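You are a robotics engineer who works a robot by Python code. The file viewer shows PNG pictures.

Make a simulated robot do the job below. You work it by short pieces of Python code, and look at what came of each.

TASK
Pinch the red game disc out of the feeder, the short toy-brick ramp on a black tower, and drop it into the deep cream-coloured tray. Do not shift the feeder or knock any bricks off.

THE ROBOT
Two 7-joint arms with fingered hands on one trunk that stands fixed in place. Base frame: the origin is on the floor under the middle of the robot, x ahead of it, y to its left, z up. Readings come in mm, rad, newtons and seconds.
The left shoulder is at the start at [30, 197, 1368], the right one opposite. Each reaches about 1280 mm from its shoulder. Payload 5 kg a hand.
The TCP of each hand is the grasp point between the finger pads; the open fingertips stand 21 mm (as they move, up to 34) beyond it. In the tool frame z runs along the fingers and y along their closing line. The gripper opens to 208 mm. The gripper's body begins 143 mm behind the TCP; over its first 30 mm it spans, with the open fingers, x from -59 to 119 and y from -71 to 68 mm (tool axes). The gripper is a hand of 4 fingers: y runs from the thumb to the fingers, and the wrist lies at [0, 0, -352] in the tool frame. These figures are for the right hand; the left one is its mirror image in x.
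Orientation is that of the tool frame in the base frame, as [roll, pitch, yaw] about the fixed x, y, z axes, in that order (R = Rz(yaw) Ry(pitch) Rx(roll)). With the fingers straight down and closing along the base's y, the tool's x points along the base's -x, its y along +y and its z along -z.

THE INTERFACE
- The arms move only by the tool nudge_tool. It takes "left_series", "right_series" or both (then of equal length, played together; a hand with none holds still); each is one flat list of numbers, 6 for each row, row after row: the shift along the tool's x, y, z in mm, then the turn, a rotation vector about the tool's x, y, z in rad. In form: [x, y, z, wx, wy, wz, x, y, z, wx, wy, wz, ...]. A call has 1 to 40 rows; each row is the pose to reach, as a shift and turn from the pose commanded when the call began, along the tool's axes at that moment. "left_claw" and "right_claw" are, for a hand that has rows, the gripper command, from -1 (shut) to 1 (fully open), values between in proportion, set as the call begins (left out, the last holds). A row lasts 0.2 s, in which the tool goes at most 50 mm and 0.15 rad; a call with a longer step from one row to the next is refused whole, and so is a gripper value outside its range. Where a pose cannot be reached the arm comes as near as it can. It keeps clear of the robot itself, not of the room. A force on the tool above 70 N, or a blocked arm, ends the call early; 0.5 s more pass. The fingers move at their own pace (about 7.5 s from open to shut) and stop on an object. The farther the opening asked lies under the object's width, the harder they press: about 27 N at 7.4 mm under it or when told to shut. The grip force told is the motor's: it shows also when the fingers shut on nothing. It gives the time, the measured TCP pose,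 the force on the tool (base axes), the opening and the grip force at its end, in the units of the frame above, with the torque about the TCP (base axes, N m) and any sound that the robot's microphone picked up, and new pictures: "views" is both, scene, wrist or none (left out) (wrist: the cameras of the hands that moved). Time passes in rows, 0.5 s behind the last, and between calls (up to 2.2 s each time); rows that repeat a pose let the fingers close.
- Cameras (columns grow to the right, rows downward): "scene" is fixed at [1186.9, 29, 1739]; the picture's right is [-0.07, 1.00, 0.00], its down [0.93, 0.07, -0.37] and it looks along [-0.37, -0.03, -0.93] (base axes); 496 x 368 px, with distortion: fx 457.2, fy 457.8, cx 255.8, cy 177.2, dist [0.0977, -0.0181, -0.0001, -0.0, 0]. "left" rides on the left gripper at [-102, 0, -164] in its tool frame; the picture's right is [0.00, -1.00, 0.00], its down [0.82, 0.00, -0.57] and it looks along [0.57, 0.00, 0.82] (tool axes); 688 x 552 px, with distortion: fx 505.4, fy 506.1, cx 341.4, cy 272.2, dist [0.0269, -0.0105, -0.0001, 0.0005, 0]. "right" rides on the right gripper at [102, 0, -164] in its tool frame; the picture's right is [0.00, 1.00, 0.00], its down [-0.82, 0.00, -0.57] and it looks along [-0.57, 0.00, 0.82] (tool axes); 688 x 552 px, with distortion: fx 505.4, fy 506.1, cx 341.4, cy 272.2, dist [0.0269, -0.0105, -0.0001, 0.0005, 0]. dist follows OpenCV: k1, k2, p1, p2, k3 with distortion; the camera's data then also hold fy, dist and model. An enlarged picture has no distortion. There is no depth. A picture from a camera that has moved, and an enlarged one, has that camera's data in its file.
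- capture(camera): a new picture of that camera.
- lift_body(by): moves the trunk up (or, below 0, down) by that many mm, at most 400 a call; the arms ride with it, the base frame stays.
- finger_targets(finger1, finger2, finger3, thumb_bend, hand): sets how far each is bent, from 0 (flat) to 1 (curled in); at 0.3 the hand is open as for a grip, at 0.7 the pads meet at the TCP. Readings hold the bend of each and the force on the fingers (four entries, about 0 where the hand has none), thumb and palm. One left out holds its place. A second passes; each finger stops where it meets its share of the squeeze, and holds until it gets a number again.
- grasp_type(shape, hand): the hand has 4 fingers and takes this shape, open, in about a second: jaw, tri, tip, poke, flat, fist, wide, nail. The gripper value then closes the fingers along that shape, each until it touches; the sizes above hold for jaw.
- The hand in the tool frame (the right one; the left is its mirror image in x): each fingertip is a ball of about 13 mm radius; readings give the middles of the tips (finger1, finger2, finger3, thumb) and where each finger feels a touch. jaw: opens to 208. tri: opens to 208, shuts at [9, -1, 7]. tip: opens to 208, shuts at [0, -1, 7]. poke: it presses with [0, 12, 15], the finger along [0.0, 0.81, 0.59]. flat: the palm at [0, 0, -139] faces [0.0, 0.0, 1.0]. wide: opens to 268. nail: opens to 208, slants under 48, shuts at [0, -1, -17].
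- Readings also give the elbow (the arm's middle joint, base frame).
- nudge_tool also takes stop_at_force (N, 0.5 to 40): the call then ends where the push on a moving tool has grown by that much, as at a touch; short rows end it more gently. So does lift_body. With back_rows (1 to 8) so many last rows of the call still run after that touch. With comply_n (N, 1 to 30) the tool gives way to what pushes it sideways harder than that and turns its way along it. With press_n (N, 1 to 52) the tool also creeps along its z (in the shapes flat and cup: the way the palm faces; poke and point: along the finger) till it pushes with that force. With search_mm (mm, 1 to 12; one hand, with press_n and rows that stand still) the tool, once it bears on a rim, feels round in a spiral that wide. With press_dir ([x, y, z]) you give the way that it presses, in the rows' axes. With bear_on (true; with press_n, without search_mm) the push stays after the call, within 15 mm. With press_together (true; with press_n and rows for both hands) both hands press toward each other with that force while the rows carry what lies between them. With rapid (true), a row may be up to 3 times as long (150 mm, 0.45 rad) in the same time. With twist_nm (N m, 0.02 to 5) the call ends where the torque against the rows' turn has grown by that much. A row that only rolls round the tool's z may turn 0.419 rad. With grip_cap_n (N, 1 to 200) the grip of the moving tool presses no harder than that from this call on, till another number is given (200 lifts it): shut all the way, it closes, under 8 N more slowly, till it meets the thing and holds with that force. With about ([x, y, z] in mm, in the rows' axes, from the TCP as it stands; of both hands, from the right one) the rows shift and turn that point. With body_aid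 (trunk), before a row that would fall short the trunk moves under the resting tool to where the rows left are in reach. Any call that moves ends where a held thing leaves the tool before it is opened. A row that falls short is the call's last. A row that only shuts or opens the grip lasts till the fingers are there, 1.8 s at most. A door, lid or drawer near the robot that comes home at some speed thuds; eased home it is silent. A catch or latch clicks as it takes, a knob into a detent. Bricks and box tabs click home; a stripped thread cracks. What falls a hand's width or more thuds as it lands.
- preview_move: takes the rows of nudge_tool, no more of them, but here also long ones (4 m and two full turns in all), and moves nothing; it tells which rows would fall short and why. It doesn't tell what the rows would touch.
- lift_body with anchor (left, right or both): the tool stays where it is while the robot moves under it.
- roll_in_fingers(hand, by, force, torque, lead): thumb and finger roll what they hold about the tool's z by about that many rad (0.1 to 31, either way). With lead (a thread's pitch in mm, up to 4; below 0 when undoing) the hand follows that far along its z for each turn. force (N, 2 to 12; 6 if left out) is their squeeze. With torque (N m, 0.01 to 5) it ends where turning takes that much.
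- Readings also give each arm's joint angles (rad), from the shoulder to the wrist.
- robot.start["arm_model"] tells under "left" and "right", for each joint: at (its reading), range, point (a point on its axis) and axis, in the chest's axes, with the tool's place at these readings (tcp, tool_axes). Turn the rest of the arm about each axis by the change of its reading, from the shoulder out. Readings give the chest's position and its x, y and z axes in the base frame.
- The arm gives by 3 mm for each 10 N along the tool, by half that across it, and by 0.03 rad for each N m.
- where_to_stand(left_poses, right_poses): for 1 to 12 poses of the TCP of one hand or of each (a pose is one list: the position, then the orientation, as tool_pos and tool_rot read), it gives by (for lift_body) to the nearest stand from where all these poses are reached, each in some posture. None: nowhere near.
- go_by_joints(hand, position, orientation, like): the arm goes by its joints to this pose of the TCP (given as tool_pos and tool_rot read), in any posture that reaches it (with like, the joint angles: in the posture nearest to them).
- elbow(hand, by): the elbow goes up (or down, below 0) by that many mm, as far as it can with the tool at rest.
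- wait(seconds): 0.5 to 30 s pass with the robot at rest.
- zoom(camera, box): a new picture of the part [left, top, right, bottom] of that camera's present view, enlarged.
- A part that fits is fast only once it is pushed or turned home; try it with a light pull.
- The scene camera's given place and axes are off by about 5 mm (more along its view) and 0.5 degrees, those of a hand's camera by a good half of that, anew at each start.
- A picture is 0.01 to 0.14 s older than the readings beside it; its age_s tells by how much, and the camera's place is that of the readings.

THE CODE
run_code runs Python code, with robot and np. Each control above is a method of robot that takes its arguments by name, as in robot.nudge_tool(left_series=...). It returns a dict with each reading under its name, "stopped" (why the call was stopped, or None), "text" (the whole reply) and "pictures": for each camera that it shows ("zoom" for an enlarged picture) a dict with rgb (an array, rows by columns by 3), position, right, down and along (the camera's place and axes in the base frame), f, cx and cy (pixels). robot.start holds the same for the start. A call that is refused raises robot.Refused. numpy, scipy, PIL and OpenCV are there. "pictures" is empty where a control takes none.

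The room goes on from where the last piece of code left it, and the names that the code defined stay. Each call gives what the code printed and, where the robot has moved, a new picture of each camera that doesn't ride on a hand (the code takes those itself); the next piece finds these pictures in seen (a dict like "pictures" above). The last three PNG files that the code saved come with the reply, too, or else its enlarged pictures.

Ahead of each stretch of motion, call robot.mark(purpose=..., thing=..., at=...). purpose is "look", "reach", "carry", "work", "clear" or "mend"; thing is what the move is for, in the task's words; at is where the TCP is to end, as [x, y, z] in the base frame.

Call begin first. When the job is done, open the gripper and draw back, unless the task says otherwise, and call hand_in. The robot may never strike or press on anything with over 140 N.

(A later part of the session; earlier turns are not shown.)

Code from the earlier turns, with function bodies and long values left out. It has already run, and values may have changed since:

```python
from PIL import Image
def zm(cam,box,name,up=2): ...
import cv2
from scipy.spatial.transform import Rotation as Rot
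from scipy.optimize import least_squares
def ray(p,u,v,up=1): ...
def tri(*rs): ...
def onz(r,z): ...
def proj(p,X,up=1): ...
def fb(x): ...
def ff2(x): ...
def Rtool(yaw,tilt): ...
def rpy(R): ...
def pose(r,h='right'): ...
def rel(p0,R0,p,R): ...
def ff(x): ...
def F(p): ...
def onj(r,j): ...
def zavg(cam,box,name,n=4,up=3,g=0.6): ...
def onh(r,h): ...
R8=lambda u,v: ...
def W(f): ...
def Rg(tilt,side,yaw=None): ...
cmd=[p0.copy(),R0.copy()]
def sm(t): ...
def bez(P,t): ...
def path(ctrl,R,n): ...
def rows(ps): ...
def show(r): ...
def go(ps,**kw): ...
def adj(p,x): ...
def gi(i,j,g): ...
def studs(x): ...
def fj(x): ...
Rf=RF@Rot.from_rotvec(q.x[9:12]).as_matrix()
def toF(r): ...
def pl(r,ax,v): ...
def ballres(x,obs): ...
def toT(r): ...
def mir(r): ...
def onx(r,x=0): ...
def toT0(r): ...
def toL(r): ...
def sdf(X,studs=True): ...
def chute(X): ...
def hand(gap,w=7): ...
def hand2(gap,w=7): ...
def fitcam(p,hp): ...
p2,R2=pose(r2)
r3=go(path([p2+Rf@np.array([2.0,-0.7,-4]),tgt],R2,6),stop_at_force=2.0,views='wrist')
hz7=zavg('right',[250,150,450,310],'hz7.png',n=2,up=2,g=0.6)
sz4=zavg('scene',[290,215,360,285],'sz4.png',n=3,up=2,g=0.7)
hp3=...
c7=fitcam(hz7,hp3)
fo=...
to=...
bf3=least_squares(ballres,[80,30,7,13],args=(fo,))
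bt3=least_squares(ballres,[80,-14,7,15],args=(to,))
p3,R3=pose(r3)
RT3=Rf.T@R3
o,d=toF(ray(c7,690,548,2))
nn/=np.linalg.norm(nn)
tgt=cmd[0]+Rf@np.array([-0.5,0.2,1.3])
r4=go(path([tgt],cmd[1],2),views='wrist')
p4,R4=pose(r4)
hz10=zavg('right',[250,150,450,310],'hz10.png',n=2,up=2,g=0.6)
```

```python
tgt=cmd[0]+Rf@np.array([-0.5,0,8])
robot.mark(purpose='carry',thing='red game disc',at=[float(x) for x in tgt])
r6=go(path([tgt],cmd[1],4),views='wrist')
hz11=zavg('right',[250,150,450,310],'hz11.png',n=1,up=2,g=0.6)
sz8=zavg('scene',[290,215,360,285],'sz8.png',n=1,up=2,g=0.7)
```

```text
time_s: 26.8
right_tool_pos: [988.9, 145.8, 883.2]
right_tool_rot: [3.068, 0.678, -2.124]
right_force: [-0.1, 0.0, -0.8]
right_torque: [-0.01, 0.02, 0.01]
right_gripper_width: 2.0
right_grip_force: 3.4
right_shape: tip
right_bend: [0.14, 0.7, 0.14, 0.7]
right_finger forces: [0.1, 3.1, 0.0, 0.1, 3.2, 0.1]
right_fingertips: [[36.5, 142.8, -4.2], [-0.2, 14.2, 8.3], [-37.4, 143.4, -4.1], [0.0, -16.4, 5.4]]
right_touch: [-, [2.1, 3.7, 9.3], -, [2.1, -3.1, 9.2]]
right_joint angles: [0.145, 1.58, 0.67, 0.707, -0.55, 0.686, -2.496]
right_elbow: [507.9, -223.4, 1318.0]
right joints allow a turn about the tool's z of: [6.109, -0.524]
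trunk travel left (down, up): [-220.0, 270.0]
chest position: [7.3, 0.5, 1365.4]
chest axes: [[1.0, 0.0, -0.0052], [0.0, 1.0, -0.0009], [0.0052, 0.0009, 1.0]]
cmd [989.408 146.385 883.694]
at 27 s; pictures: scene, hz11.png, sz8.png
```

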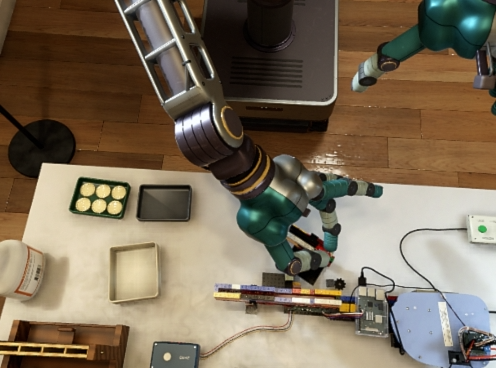

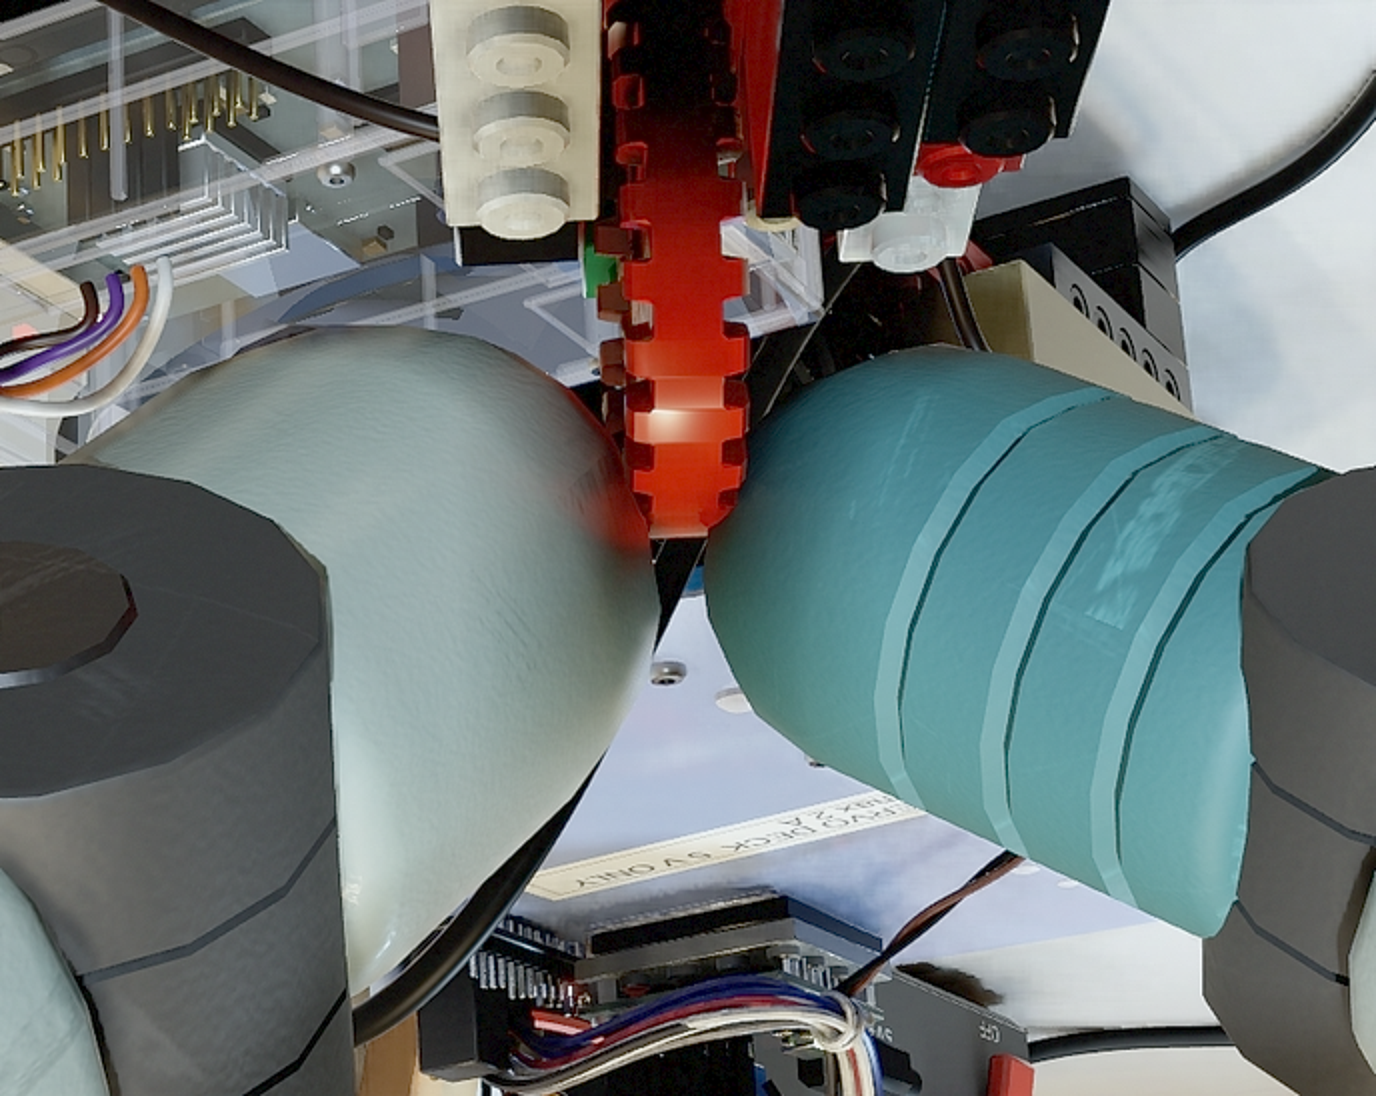

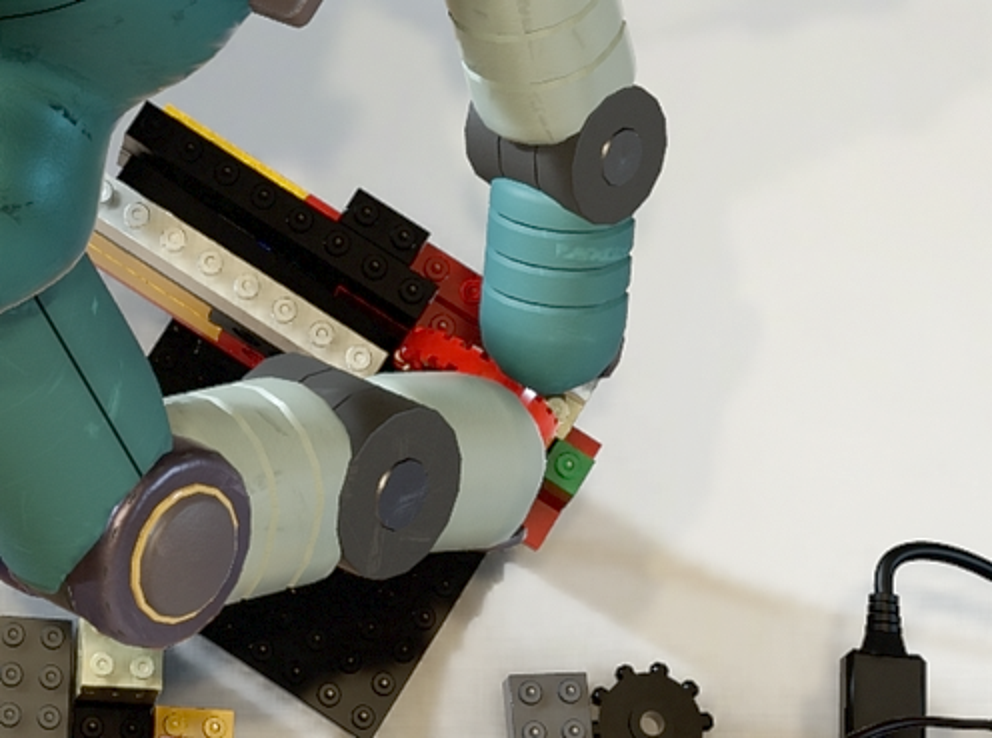

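```python
w=robot.wait(seconds=1.0); show(w)
hz12=zavg('right',[250,150,450,310],'hz12.png',n=1,up=2,g=0.6)
def shift(A,B):
    a_=A['rgb'][150:262,315:372,0].astype(np.float32); b_=B['rgb'][150:262,315:372,0].astype(np.float32)
    M=np.eye(2,3,dtype=np.float32); cv2.findTransformECC(a_,b_,M,cv2.MOTION_TRANSLATION); return M[:,2]*195/A['f']
print('slip mm',shift(hz10,hz11),shift(hz11,hz12))
pw,Rw=pose(w); cmd[0],cmd[1]=pw.copy(),Rw.copy()
DROP=np.array([1036,-233,799.]); RD=Rg(33,-3,np.radians(22))
ctrl=[pw,pw+[0,0,25],pw+[0,0,50],pw+[0,0,60],pw+[0,0,60],[1010,-100,960],[1036,-233,950],[1036,-233,860],DROP]
rv=Rot.from_matrix(Rw.T@RD).as_rotvec(); n=24; cps=[]
for k in range(1,n+1):
    t=k/n; t=0.5*t+0.5*sm(t); u=sm(np.clip((t-0.2)/0.7,0,1))
    cps.append((bez(ctrl,t),Rw@Rot.from_rotvec(rv*u).as_matrix()))
for k,(p,R) in enumerate(cps): print(p.round(0),(Rf.T@(p-pw)).round(1),np.linalg.norm(p-(cps[k-1][0] if k else pw)).round(1))
print(robot.preview_move(right_series=rows(cps))['text'])
```

```text
time_s: 27.8
right_tool_pos: [988.7, 146.0, 883.0]
right_tool_rot: [3.068, 0.678, -2.124]
right_force: [-0.7, 0.5, -0.3]
right_mean force: [-0.04, 0.31, 0.01]
right_torque: [0.03, -0.01, -0.03]
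right_gripper_width: 2.0
right_grip_force: 3.6
right_shape: tip
right_bend: [0.14, 0.7, 0.14, 0.7]
right_finger forces: [0.0, 3.0, 0.0, 0.0, 3.2, 0.1]
right_fingertips: [[36.5, 142.8, -4.2], [-0.2, 14.2, 8.3], [-37.4, 143.4, -4.1], [0.0, -16.4, 5.4]]
right_touch: [-, [1.9, 2.9, 8.8], -, [2.4, -2.8, 8.7]]
right_joint angles: [0.145, 1.58, 0.67, 0.707, -0.55, 0.686, -2.496]
right_elbow: [507.9, -223.4, 1318.0]
trunk travel left (down, up): [-220.0, 270.0]
chest position: [7.2, 0.4, 1365.4]
chest axes: [[1.0, 0.0, -0.0052], [0.0, 1.0, -0.0009], [0.0052, 0.0009, 1.0]]
slip mm [-0.032  0.069] [ 0. -0.]
[989. 146. 888.] [0.1 0.  4.7] 4.7
[989. 146. 893.] [ 0.1 -0.  10.2] 5.5
[989. 146. 899.] [ 0.1 -0.  16.4] 6.2
[989. 146. 906.] [ 0.  -0.1 22.9] 6.5
[989. 145. 912.] [-0.5 -0.6 29.5] 6.6
[989. 143. 919.] [-2.  -1.7 35.9] 6.6
[989. 139. 925.] [-5.4 -4.1 41.8] 7.3
[990. 131. 930.] [-11.8  -8.7  47.2] 9.5
[991. 118. 935.] [-22.4 -16.3  51.8] 13.9
[994.  98. 938.] [-38.5 -27.8  55.6] 20.1
[996.  71. 941.] [-60.4 -43.6  58.4] 27.2
[1000.   37.  942.] [-88.  -63.6  59.9] 34.2
[1005.   -2.  941.] [-120.3  -87.2   59.7] 39.9
[1010.  -45.  938.] [-155.  -112.9   57.1] 43.3
[1015.  -88.  933.] [-190.  -138.9   51.8] 43.9
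[1021. -129.  924.] [-222.4 -163.4   43.3] 41.5
[1025. -163.  912.] [-250.3 -184.6   31.6] 37.0
[1029. -191.  897.] [-272.3 -201.5   16.8] 31.4
[1032. -210.  879.] [-288.1 -213.8   -0.2] 26.2
[1034. -222.  861.] [-298.1 -221.6  -18.6] 22.3
[1035. -229.  843.] [-303.6 -225.9  -36.9] 19.6
[1036. -232.  826.] [-306.  -227.8  -54. ] 17.3
[1036. -233.  811.] [-306.9 -228.3  -68.7] 14.8
[1036. -233.  799.] [-307.1 -228.4  -80.5] 11.8
every row is in reach
right fingertips at the last pose, as now bent (base frame): [[950.0, -113.0, 790.0], [1033.0, -219.0, 794.0], [1008.0, -92.0, 831.0], [1043.0, -247.0, 794.0]]
at 28 s; pictures: scene, hz12.png
```

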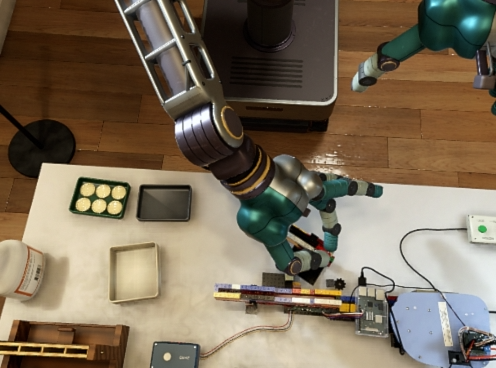

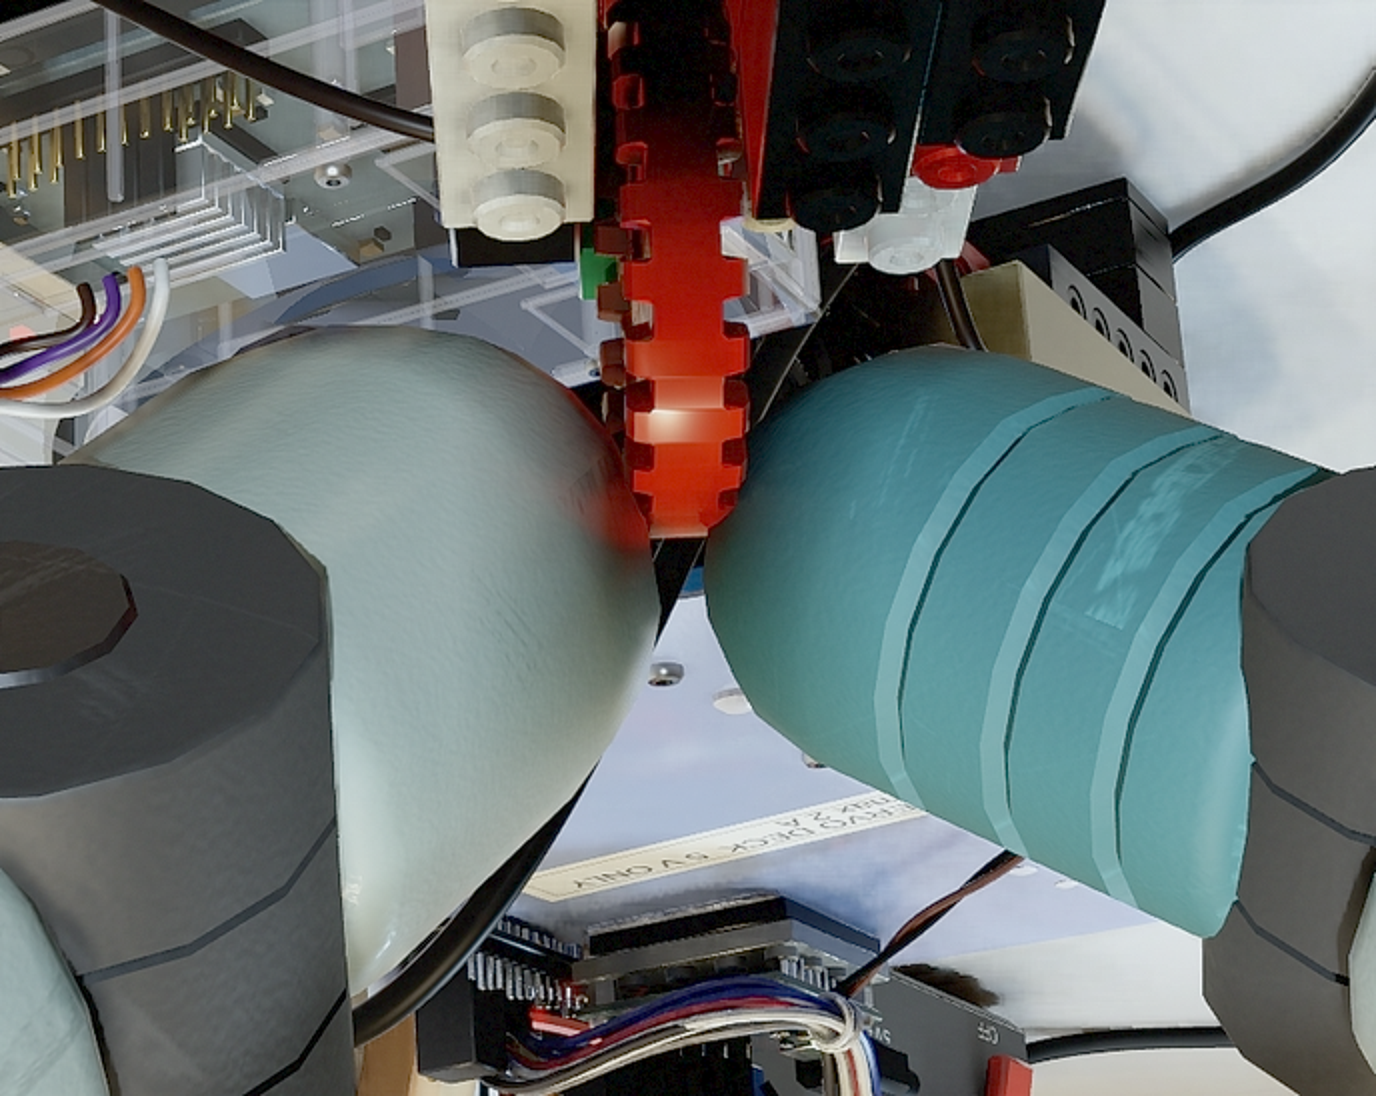

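```python
n=30; cps=[]
for k in range(1,n+1):
    t=k/n; t=0.2*t+0.8*sm(t); u=sm(np.clip((t-0.2)/0.7,0,1))
    cps.append((bez(ctrl,t),Rw@Rot.from_rotvec(rv*u).as_matrix()))
robot.mark(purpose='carry',thing='red game disc',at=[float(x) for x in DROP])
r7=go(cps,views='wrist')
h7=r7['pictures']['right']; Image.fromarray(h7['rgb']).save('h7.png')
sz9=zavg('scene',[80,215,200,320],'sz9.png',n=1,up=2,g=0.9)
z2b=zm('scene',[278,218,344,267],'z2b.png')
```

```text
time_s: 34.8
right_tool_pos: [1034.9, -233.3, 799.4]
right_tool_rot: [3.079, 0.579, -2.792]
right_force: [0.0, 0.1, 0.6]
right_torque: [-0.04, 0.0, -0.01]
right_gripper_width: 2.7
right_grip_force: 3.7
right_shape: tip
right_bend: [0.16, 0.69, 0.16, 0.7]
right_finger forces: [0.1, 3.8, 0.0, 0.0, 3.7, 0.0]
right_fingertips: [[36.7, 138.7, -2.4], [-0.2, 14.2, 8.3], [-37.0, 139.1, -2.0], [-0.8, -15.7, 4.6]]
right_touch: [-, [2.4, 3.8, 8.8], -, [2.3, -2.8, 8.2]]
right_joint angles: [0.393, 1.442, 0.375, 0.829, -0.541, 0.415, -2.025]
right_elbow: [479.4, -360.7, 1327.1]
right joints allow a turn about the tool's z of: [5.76, -1.222]
trunk travel left (down, up): [-220.0, 270.0]
chest position: [6.2, 0.6, 1366.2]
chest axes: [[1.0, 0.0, -0.0051], [0.0, 1.0, 0.0001], [0.0051, -0.0001, 1.0]]
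cmd [1036. -233.  799.]
z2b.png {'position': array([1186.9,   29. , 1739. ]), 'right': array([-0.075,  0.997,  0.   ]), 'down': array([ 0.927,  0.07 , -0.369]), 'along': array([-0.368, -0.028, -0.929]), 'f': 3451.7, 'cx': -166.9, 'cy': -306.2, 'age_s': 0.025} (369, 496, 3)
at 35 s; pictures: scene, h7.png, sz9.png, z2b.png
```

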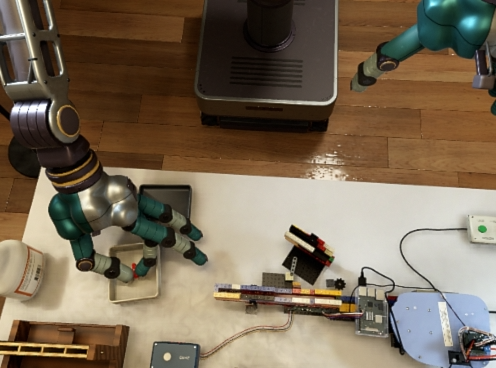

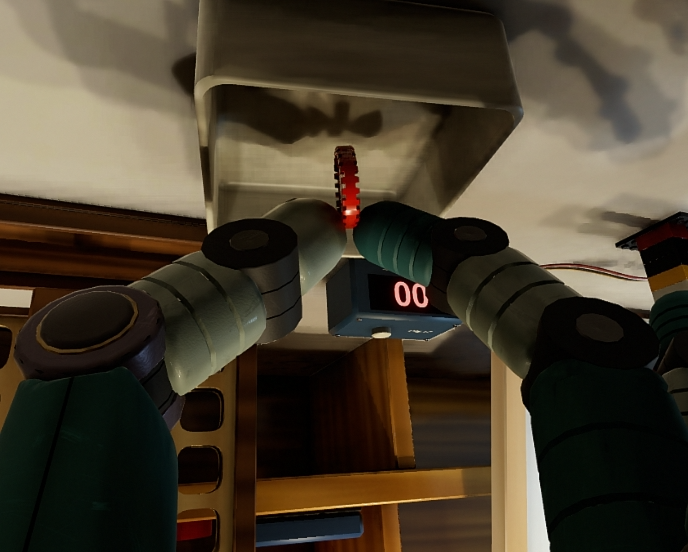

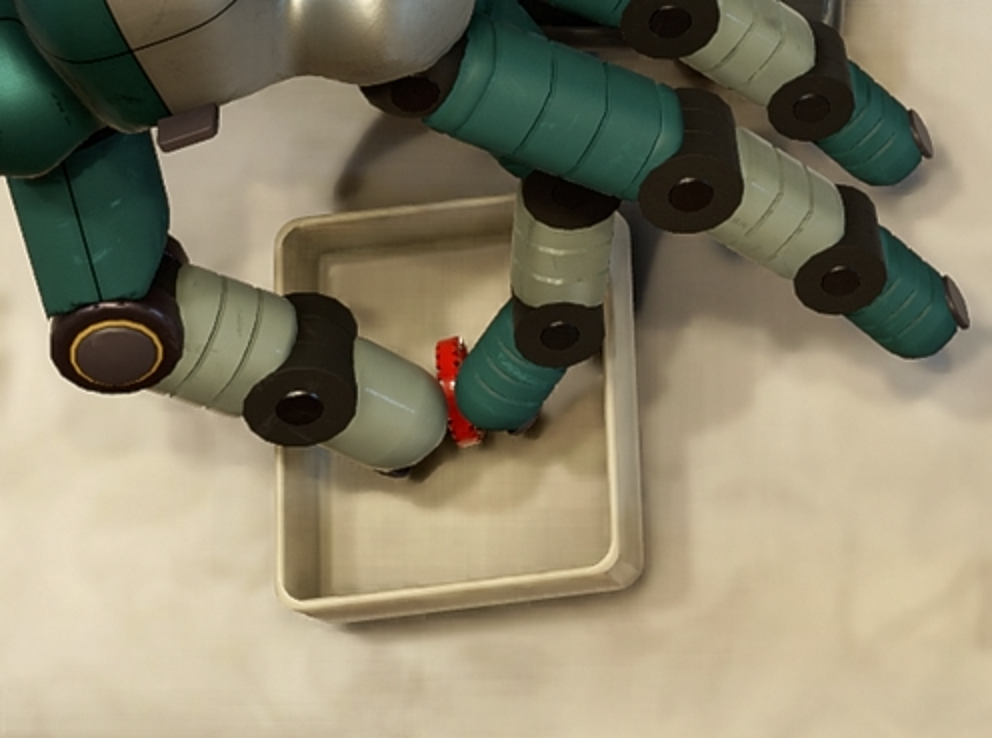

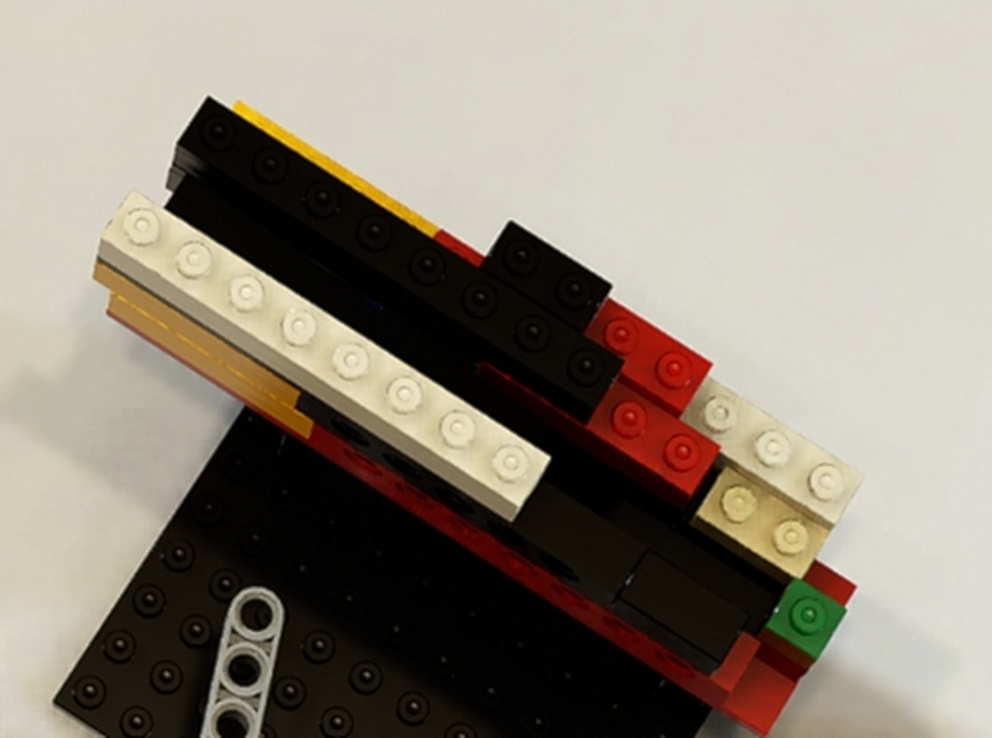

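```python
BACK=np.array([890,-225,960.])
robot.mark(purpose='clear',thing='red game disc',at=[float(x) for x in BACK])
r8=go([(cmd[0],cmd[1])]*2,right_claw=-0.8)
r9=go(path([DROP+[-20,0,90],BACK],cmd[1],16),right_claw=1.0,views='wrist')
Image.fromarray(r9['pictures']['right']['rgb']).save('h9.png')
z3b=zm('scene',[60,170,220,310],'z3b.png')
z4c=zm('scene',[200,210,400,360],'z4c.png')
```

```text
time_s: 36.5
right_tool_pos: [1034.9, -233.5, 799.4]
right_tool_rot: [3.079, 0.579, -2.792]
right_force: [-1.1, 0.2, -0.2]
right_mean force: [0.16, -0.05, 0.17]
right_torque: [-0.02, -0.01, -0.01]
right_gripper_width: 19.5
right_grip_force: 0.1
right_shape: tip
right_bend: [0.0, 0.66, 0.0, 0.66]
right_finger forces: [0.1, 0.0, 0.1, 0.0, 0.1, 0.0]
right_fingertips: [[37.6, 164.0, -19.2], [0.3, 23.5, 9.1], [-37.2, 163.3, -18.9], [-1.1, -26.7, 6.0]]
right_joint angles: [0.393, 1.442, 0.377, 0.827, -0.541, 0.415, -2.026]
right_elbow: [479.4, -360.7, 1327.1]
right joints allow a turn about the tool's z of: [5.76, -1.222]
trunk travel left (down, up): [-220.0, 270.0]
chest position: [6.2, 0.6, 1366.2]
chest axes: [[1.0, 0.0, -0.0051], [0.0, 1.0, 0.0001], [0.0051, -0.0001, 1.0]]
cmd [1036. -233.  799.]
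time_s: 40.2
right_tool_pos: [886.8, -224.8, 958.5]
right_tool_rot: [3.081, 0.582, -2.794]
right_force: [-0.3, -0.5, -0.2]
right_torque: [0.03, -0.01, 0.05]
right_gripper_width: 207.5
right_grip_force: 0.2
right_shape: tip
right_bend: [0.0, 0.3, 0.0, 0.3]
right_finger forces: [0.0, 0.1, 0.0, 0.1, 0.1, 0.0]
right_fingertips: [[37.2, 163.7, -19.8], [-0.4, 116.8, 9.0], [-36.7, 164.1, -19.5], [-0.4, -120.0, 4.8]]
right_joint angles: [0.335, 0.895, 0.178, 1.627, -0.552, 0.122, -1.761]
right_elbow: [407.5, -406.1, 1572.0]
right joints allow a turn about the tool's z of: [6.283, -1.745]
trunk travel left (down, up): [-220.0, 270.0]
chest position: [5.6, -1.8, 1365.6]
chest axes: [[1.0, 0.0, -0.0047], [0.0, 1.0, 0.0002], [0.0047, -0.0002, 1.0]]
cmd [ 890. -225.  960.]
z3b.png {'position': array([1186.9,   29. , 1739. ]), 'right': array([-0.075,  0.997,  0.   ]), 'down': array([ 0.927,  0.07 , -0.369]), 'along': array([-0.368, -0.028, -0.929]), 'f': 1216.4, 'cx': 551.2, 'cy': 18.9, 'age_s': 0.028} (369, 496, 3)
z4c.png {'position': array([1186.9,   29. , 1739. ]), 'right': array([-0.075,  0.997,  0.   ]), 'down': array([ 0.927,  0.07 , -0.369]), 'along': array([-0.368, -0.028, -0.929]), 'f': 1142.5, 'cx': 139.1, 'cy': -80.9, 'age_s': 0.028} (369, 496, 3)
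at 40 s; pictures: scene, h9.png, z3b.png, z4c.png
```

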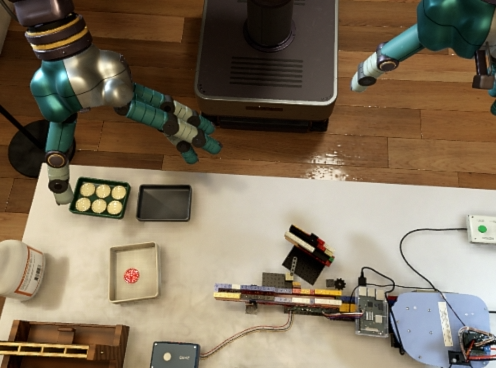

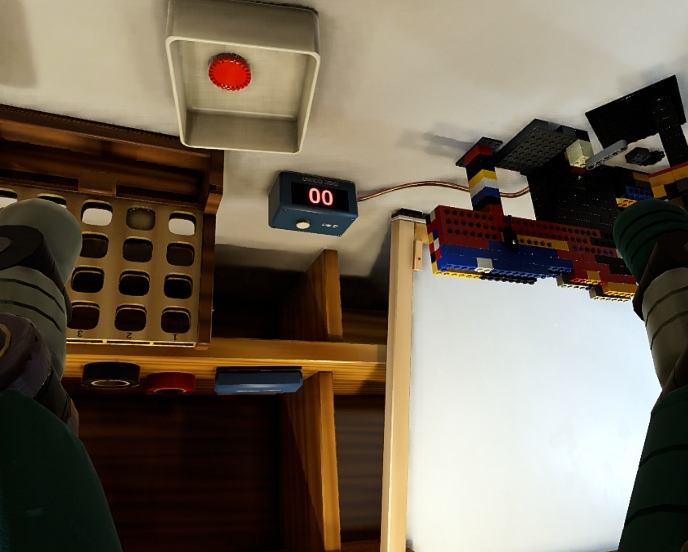

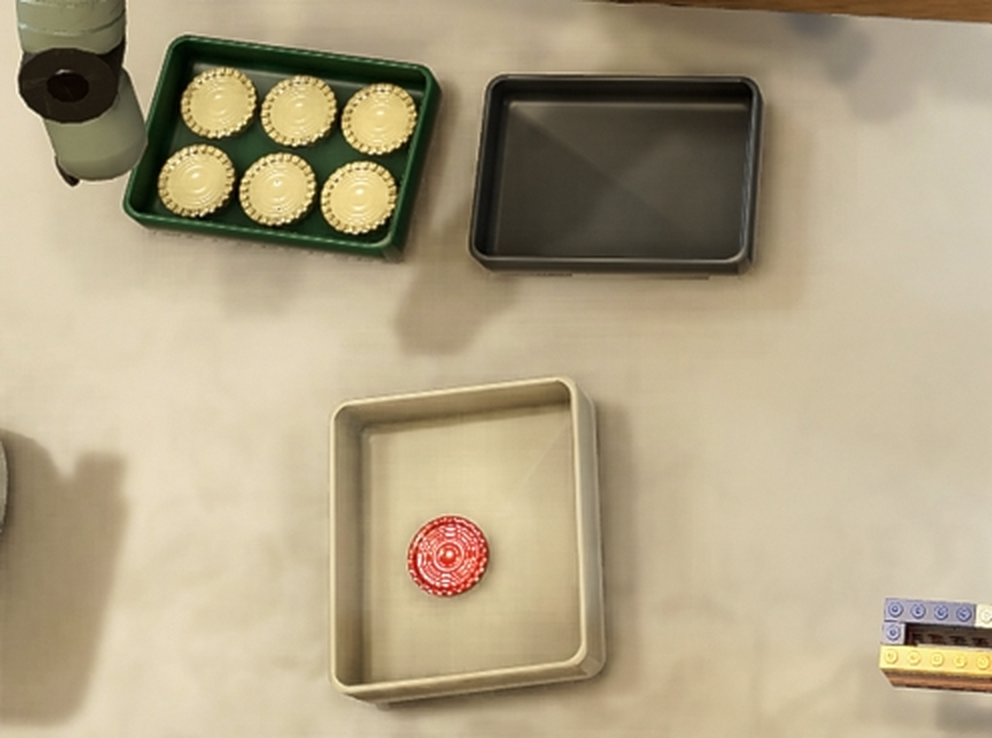

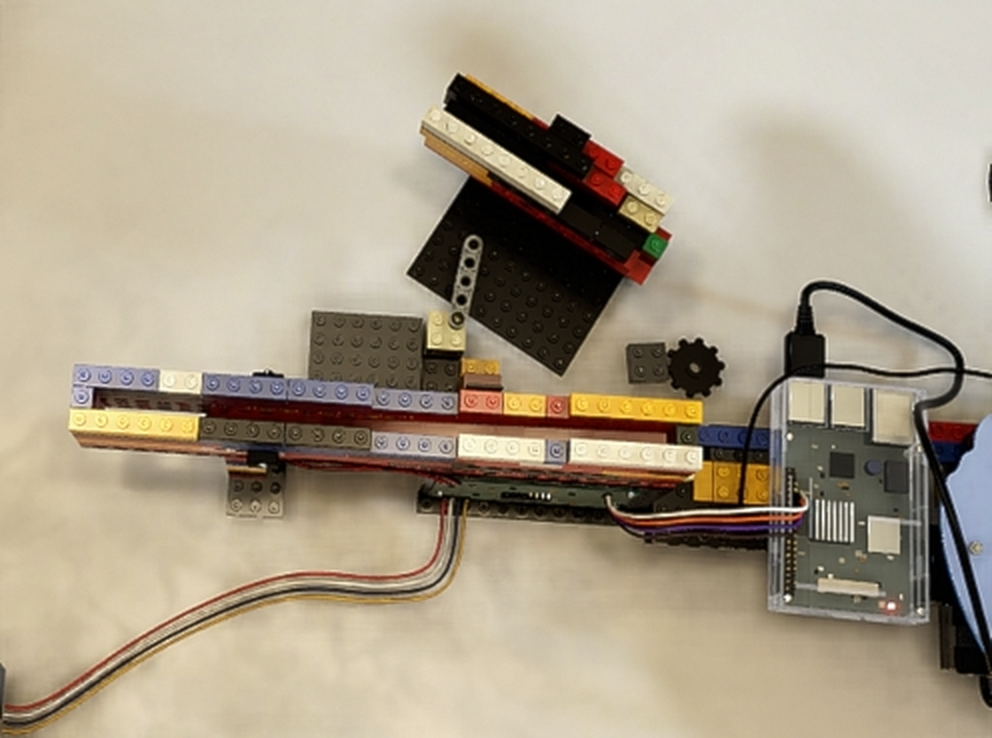

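Request:
hand_in()

```text
Handed in.
```

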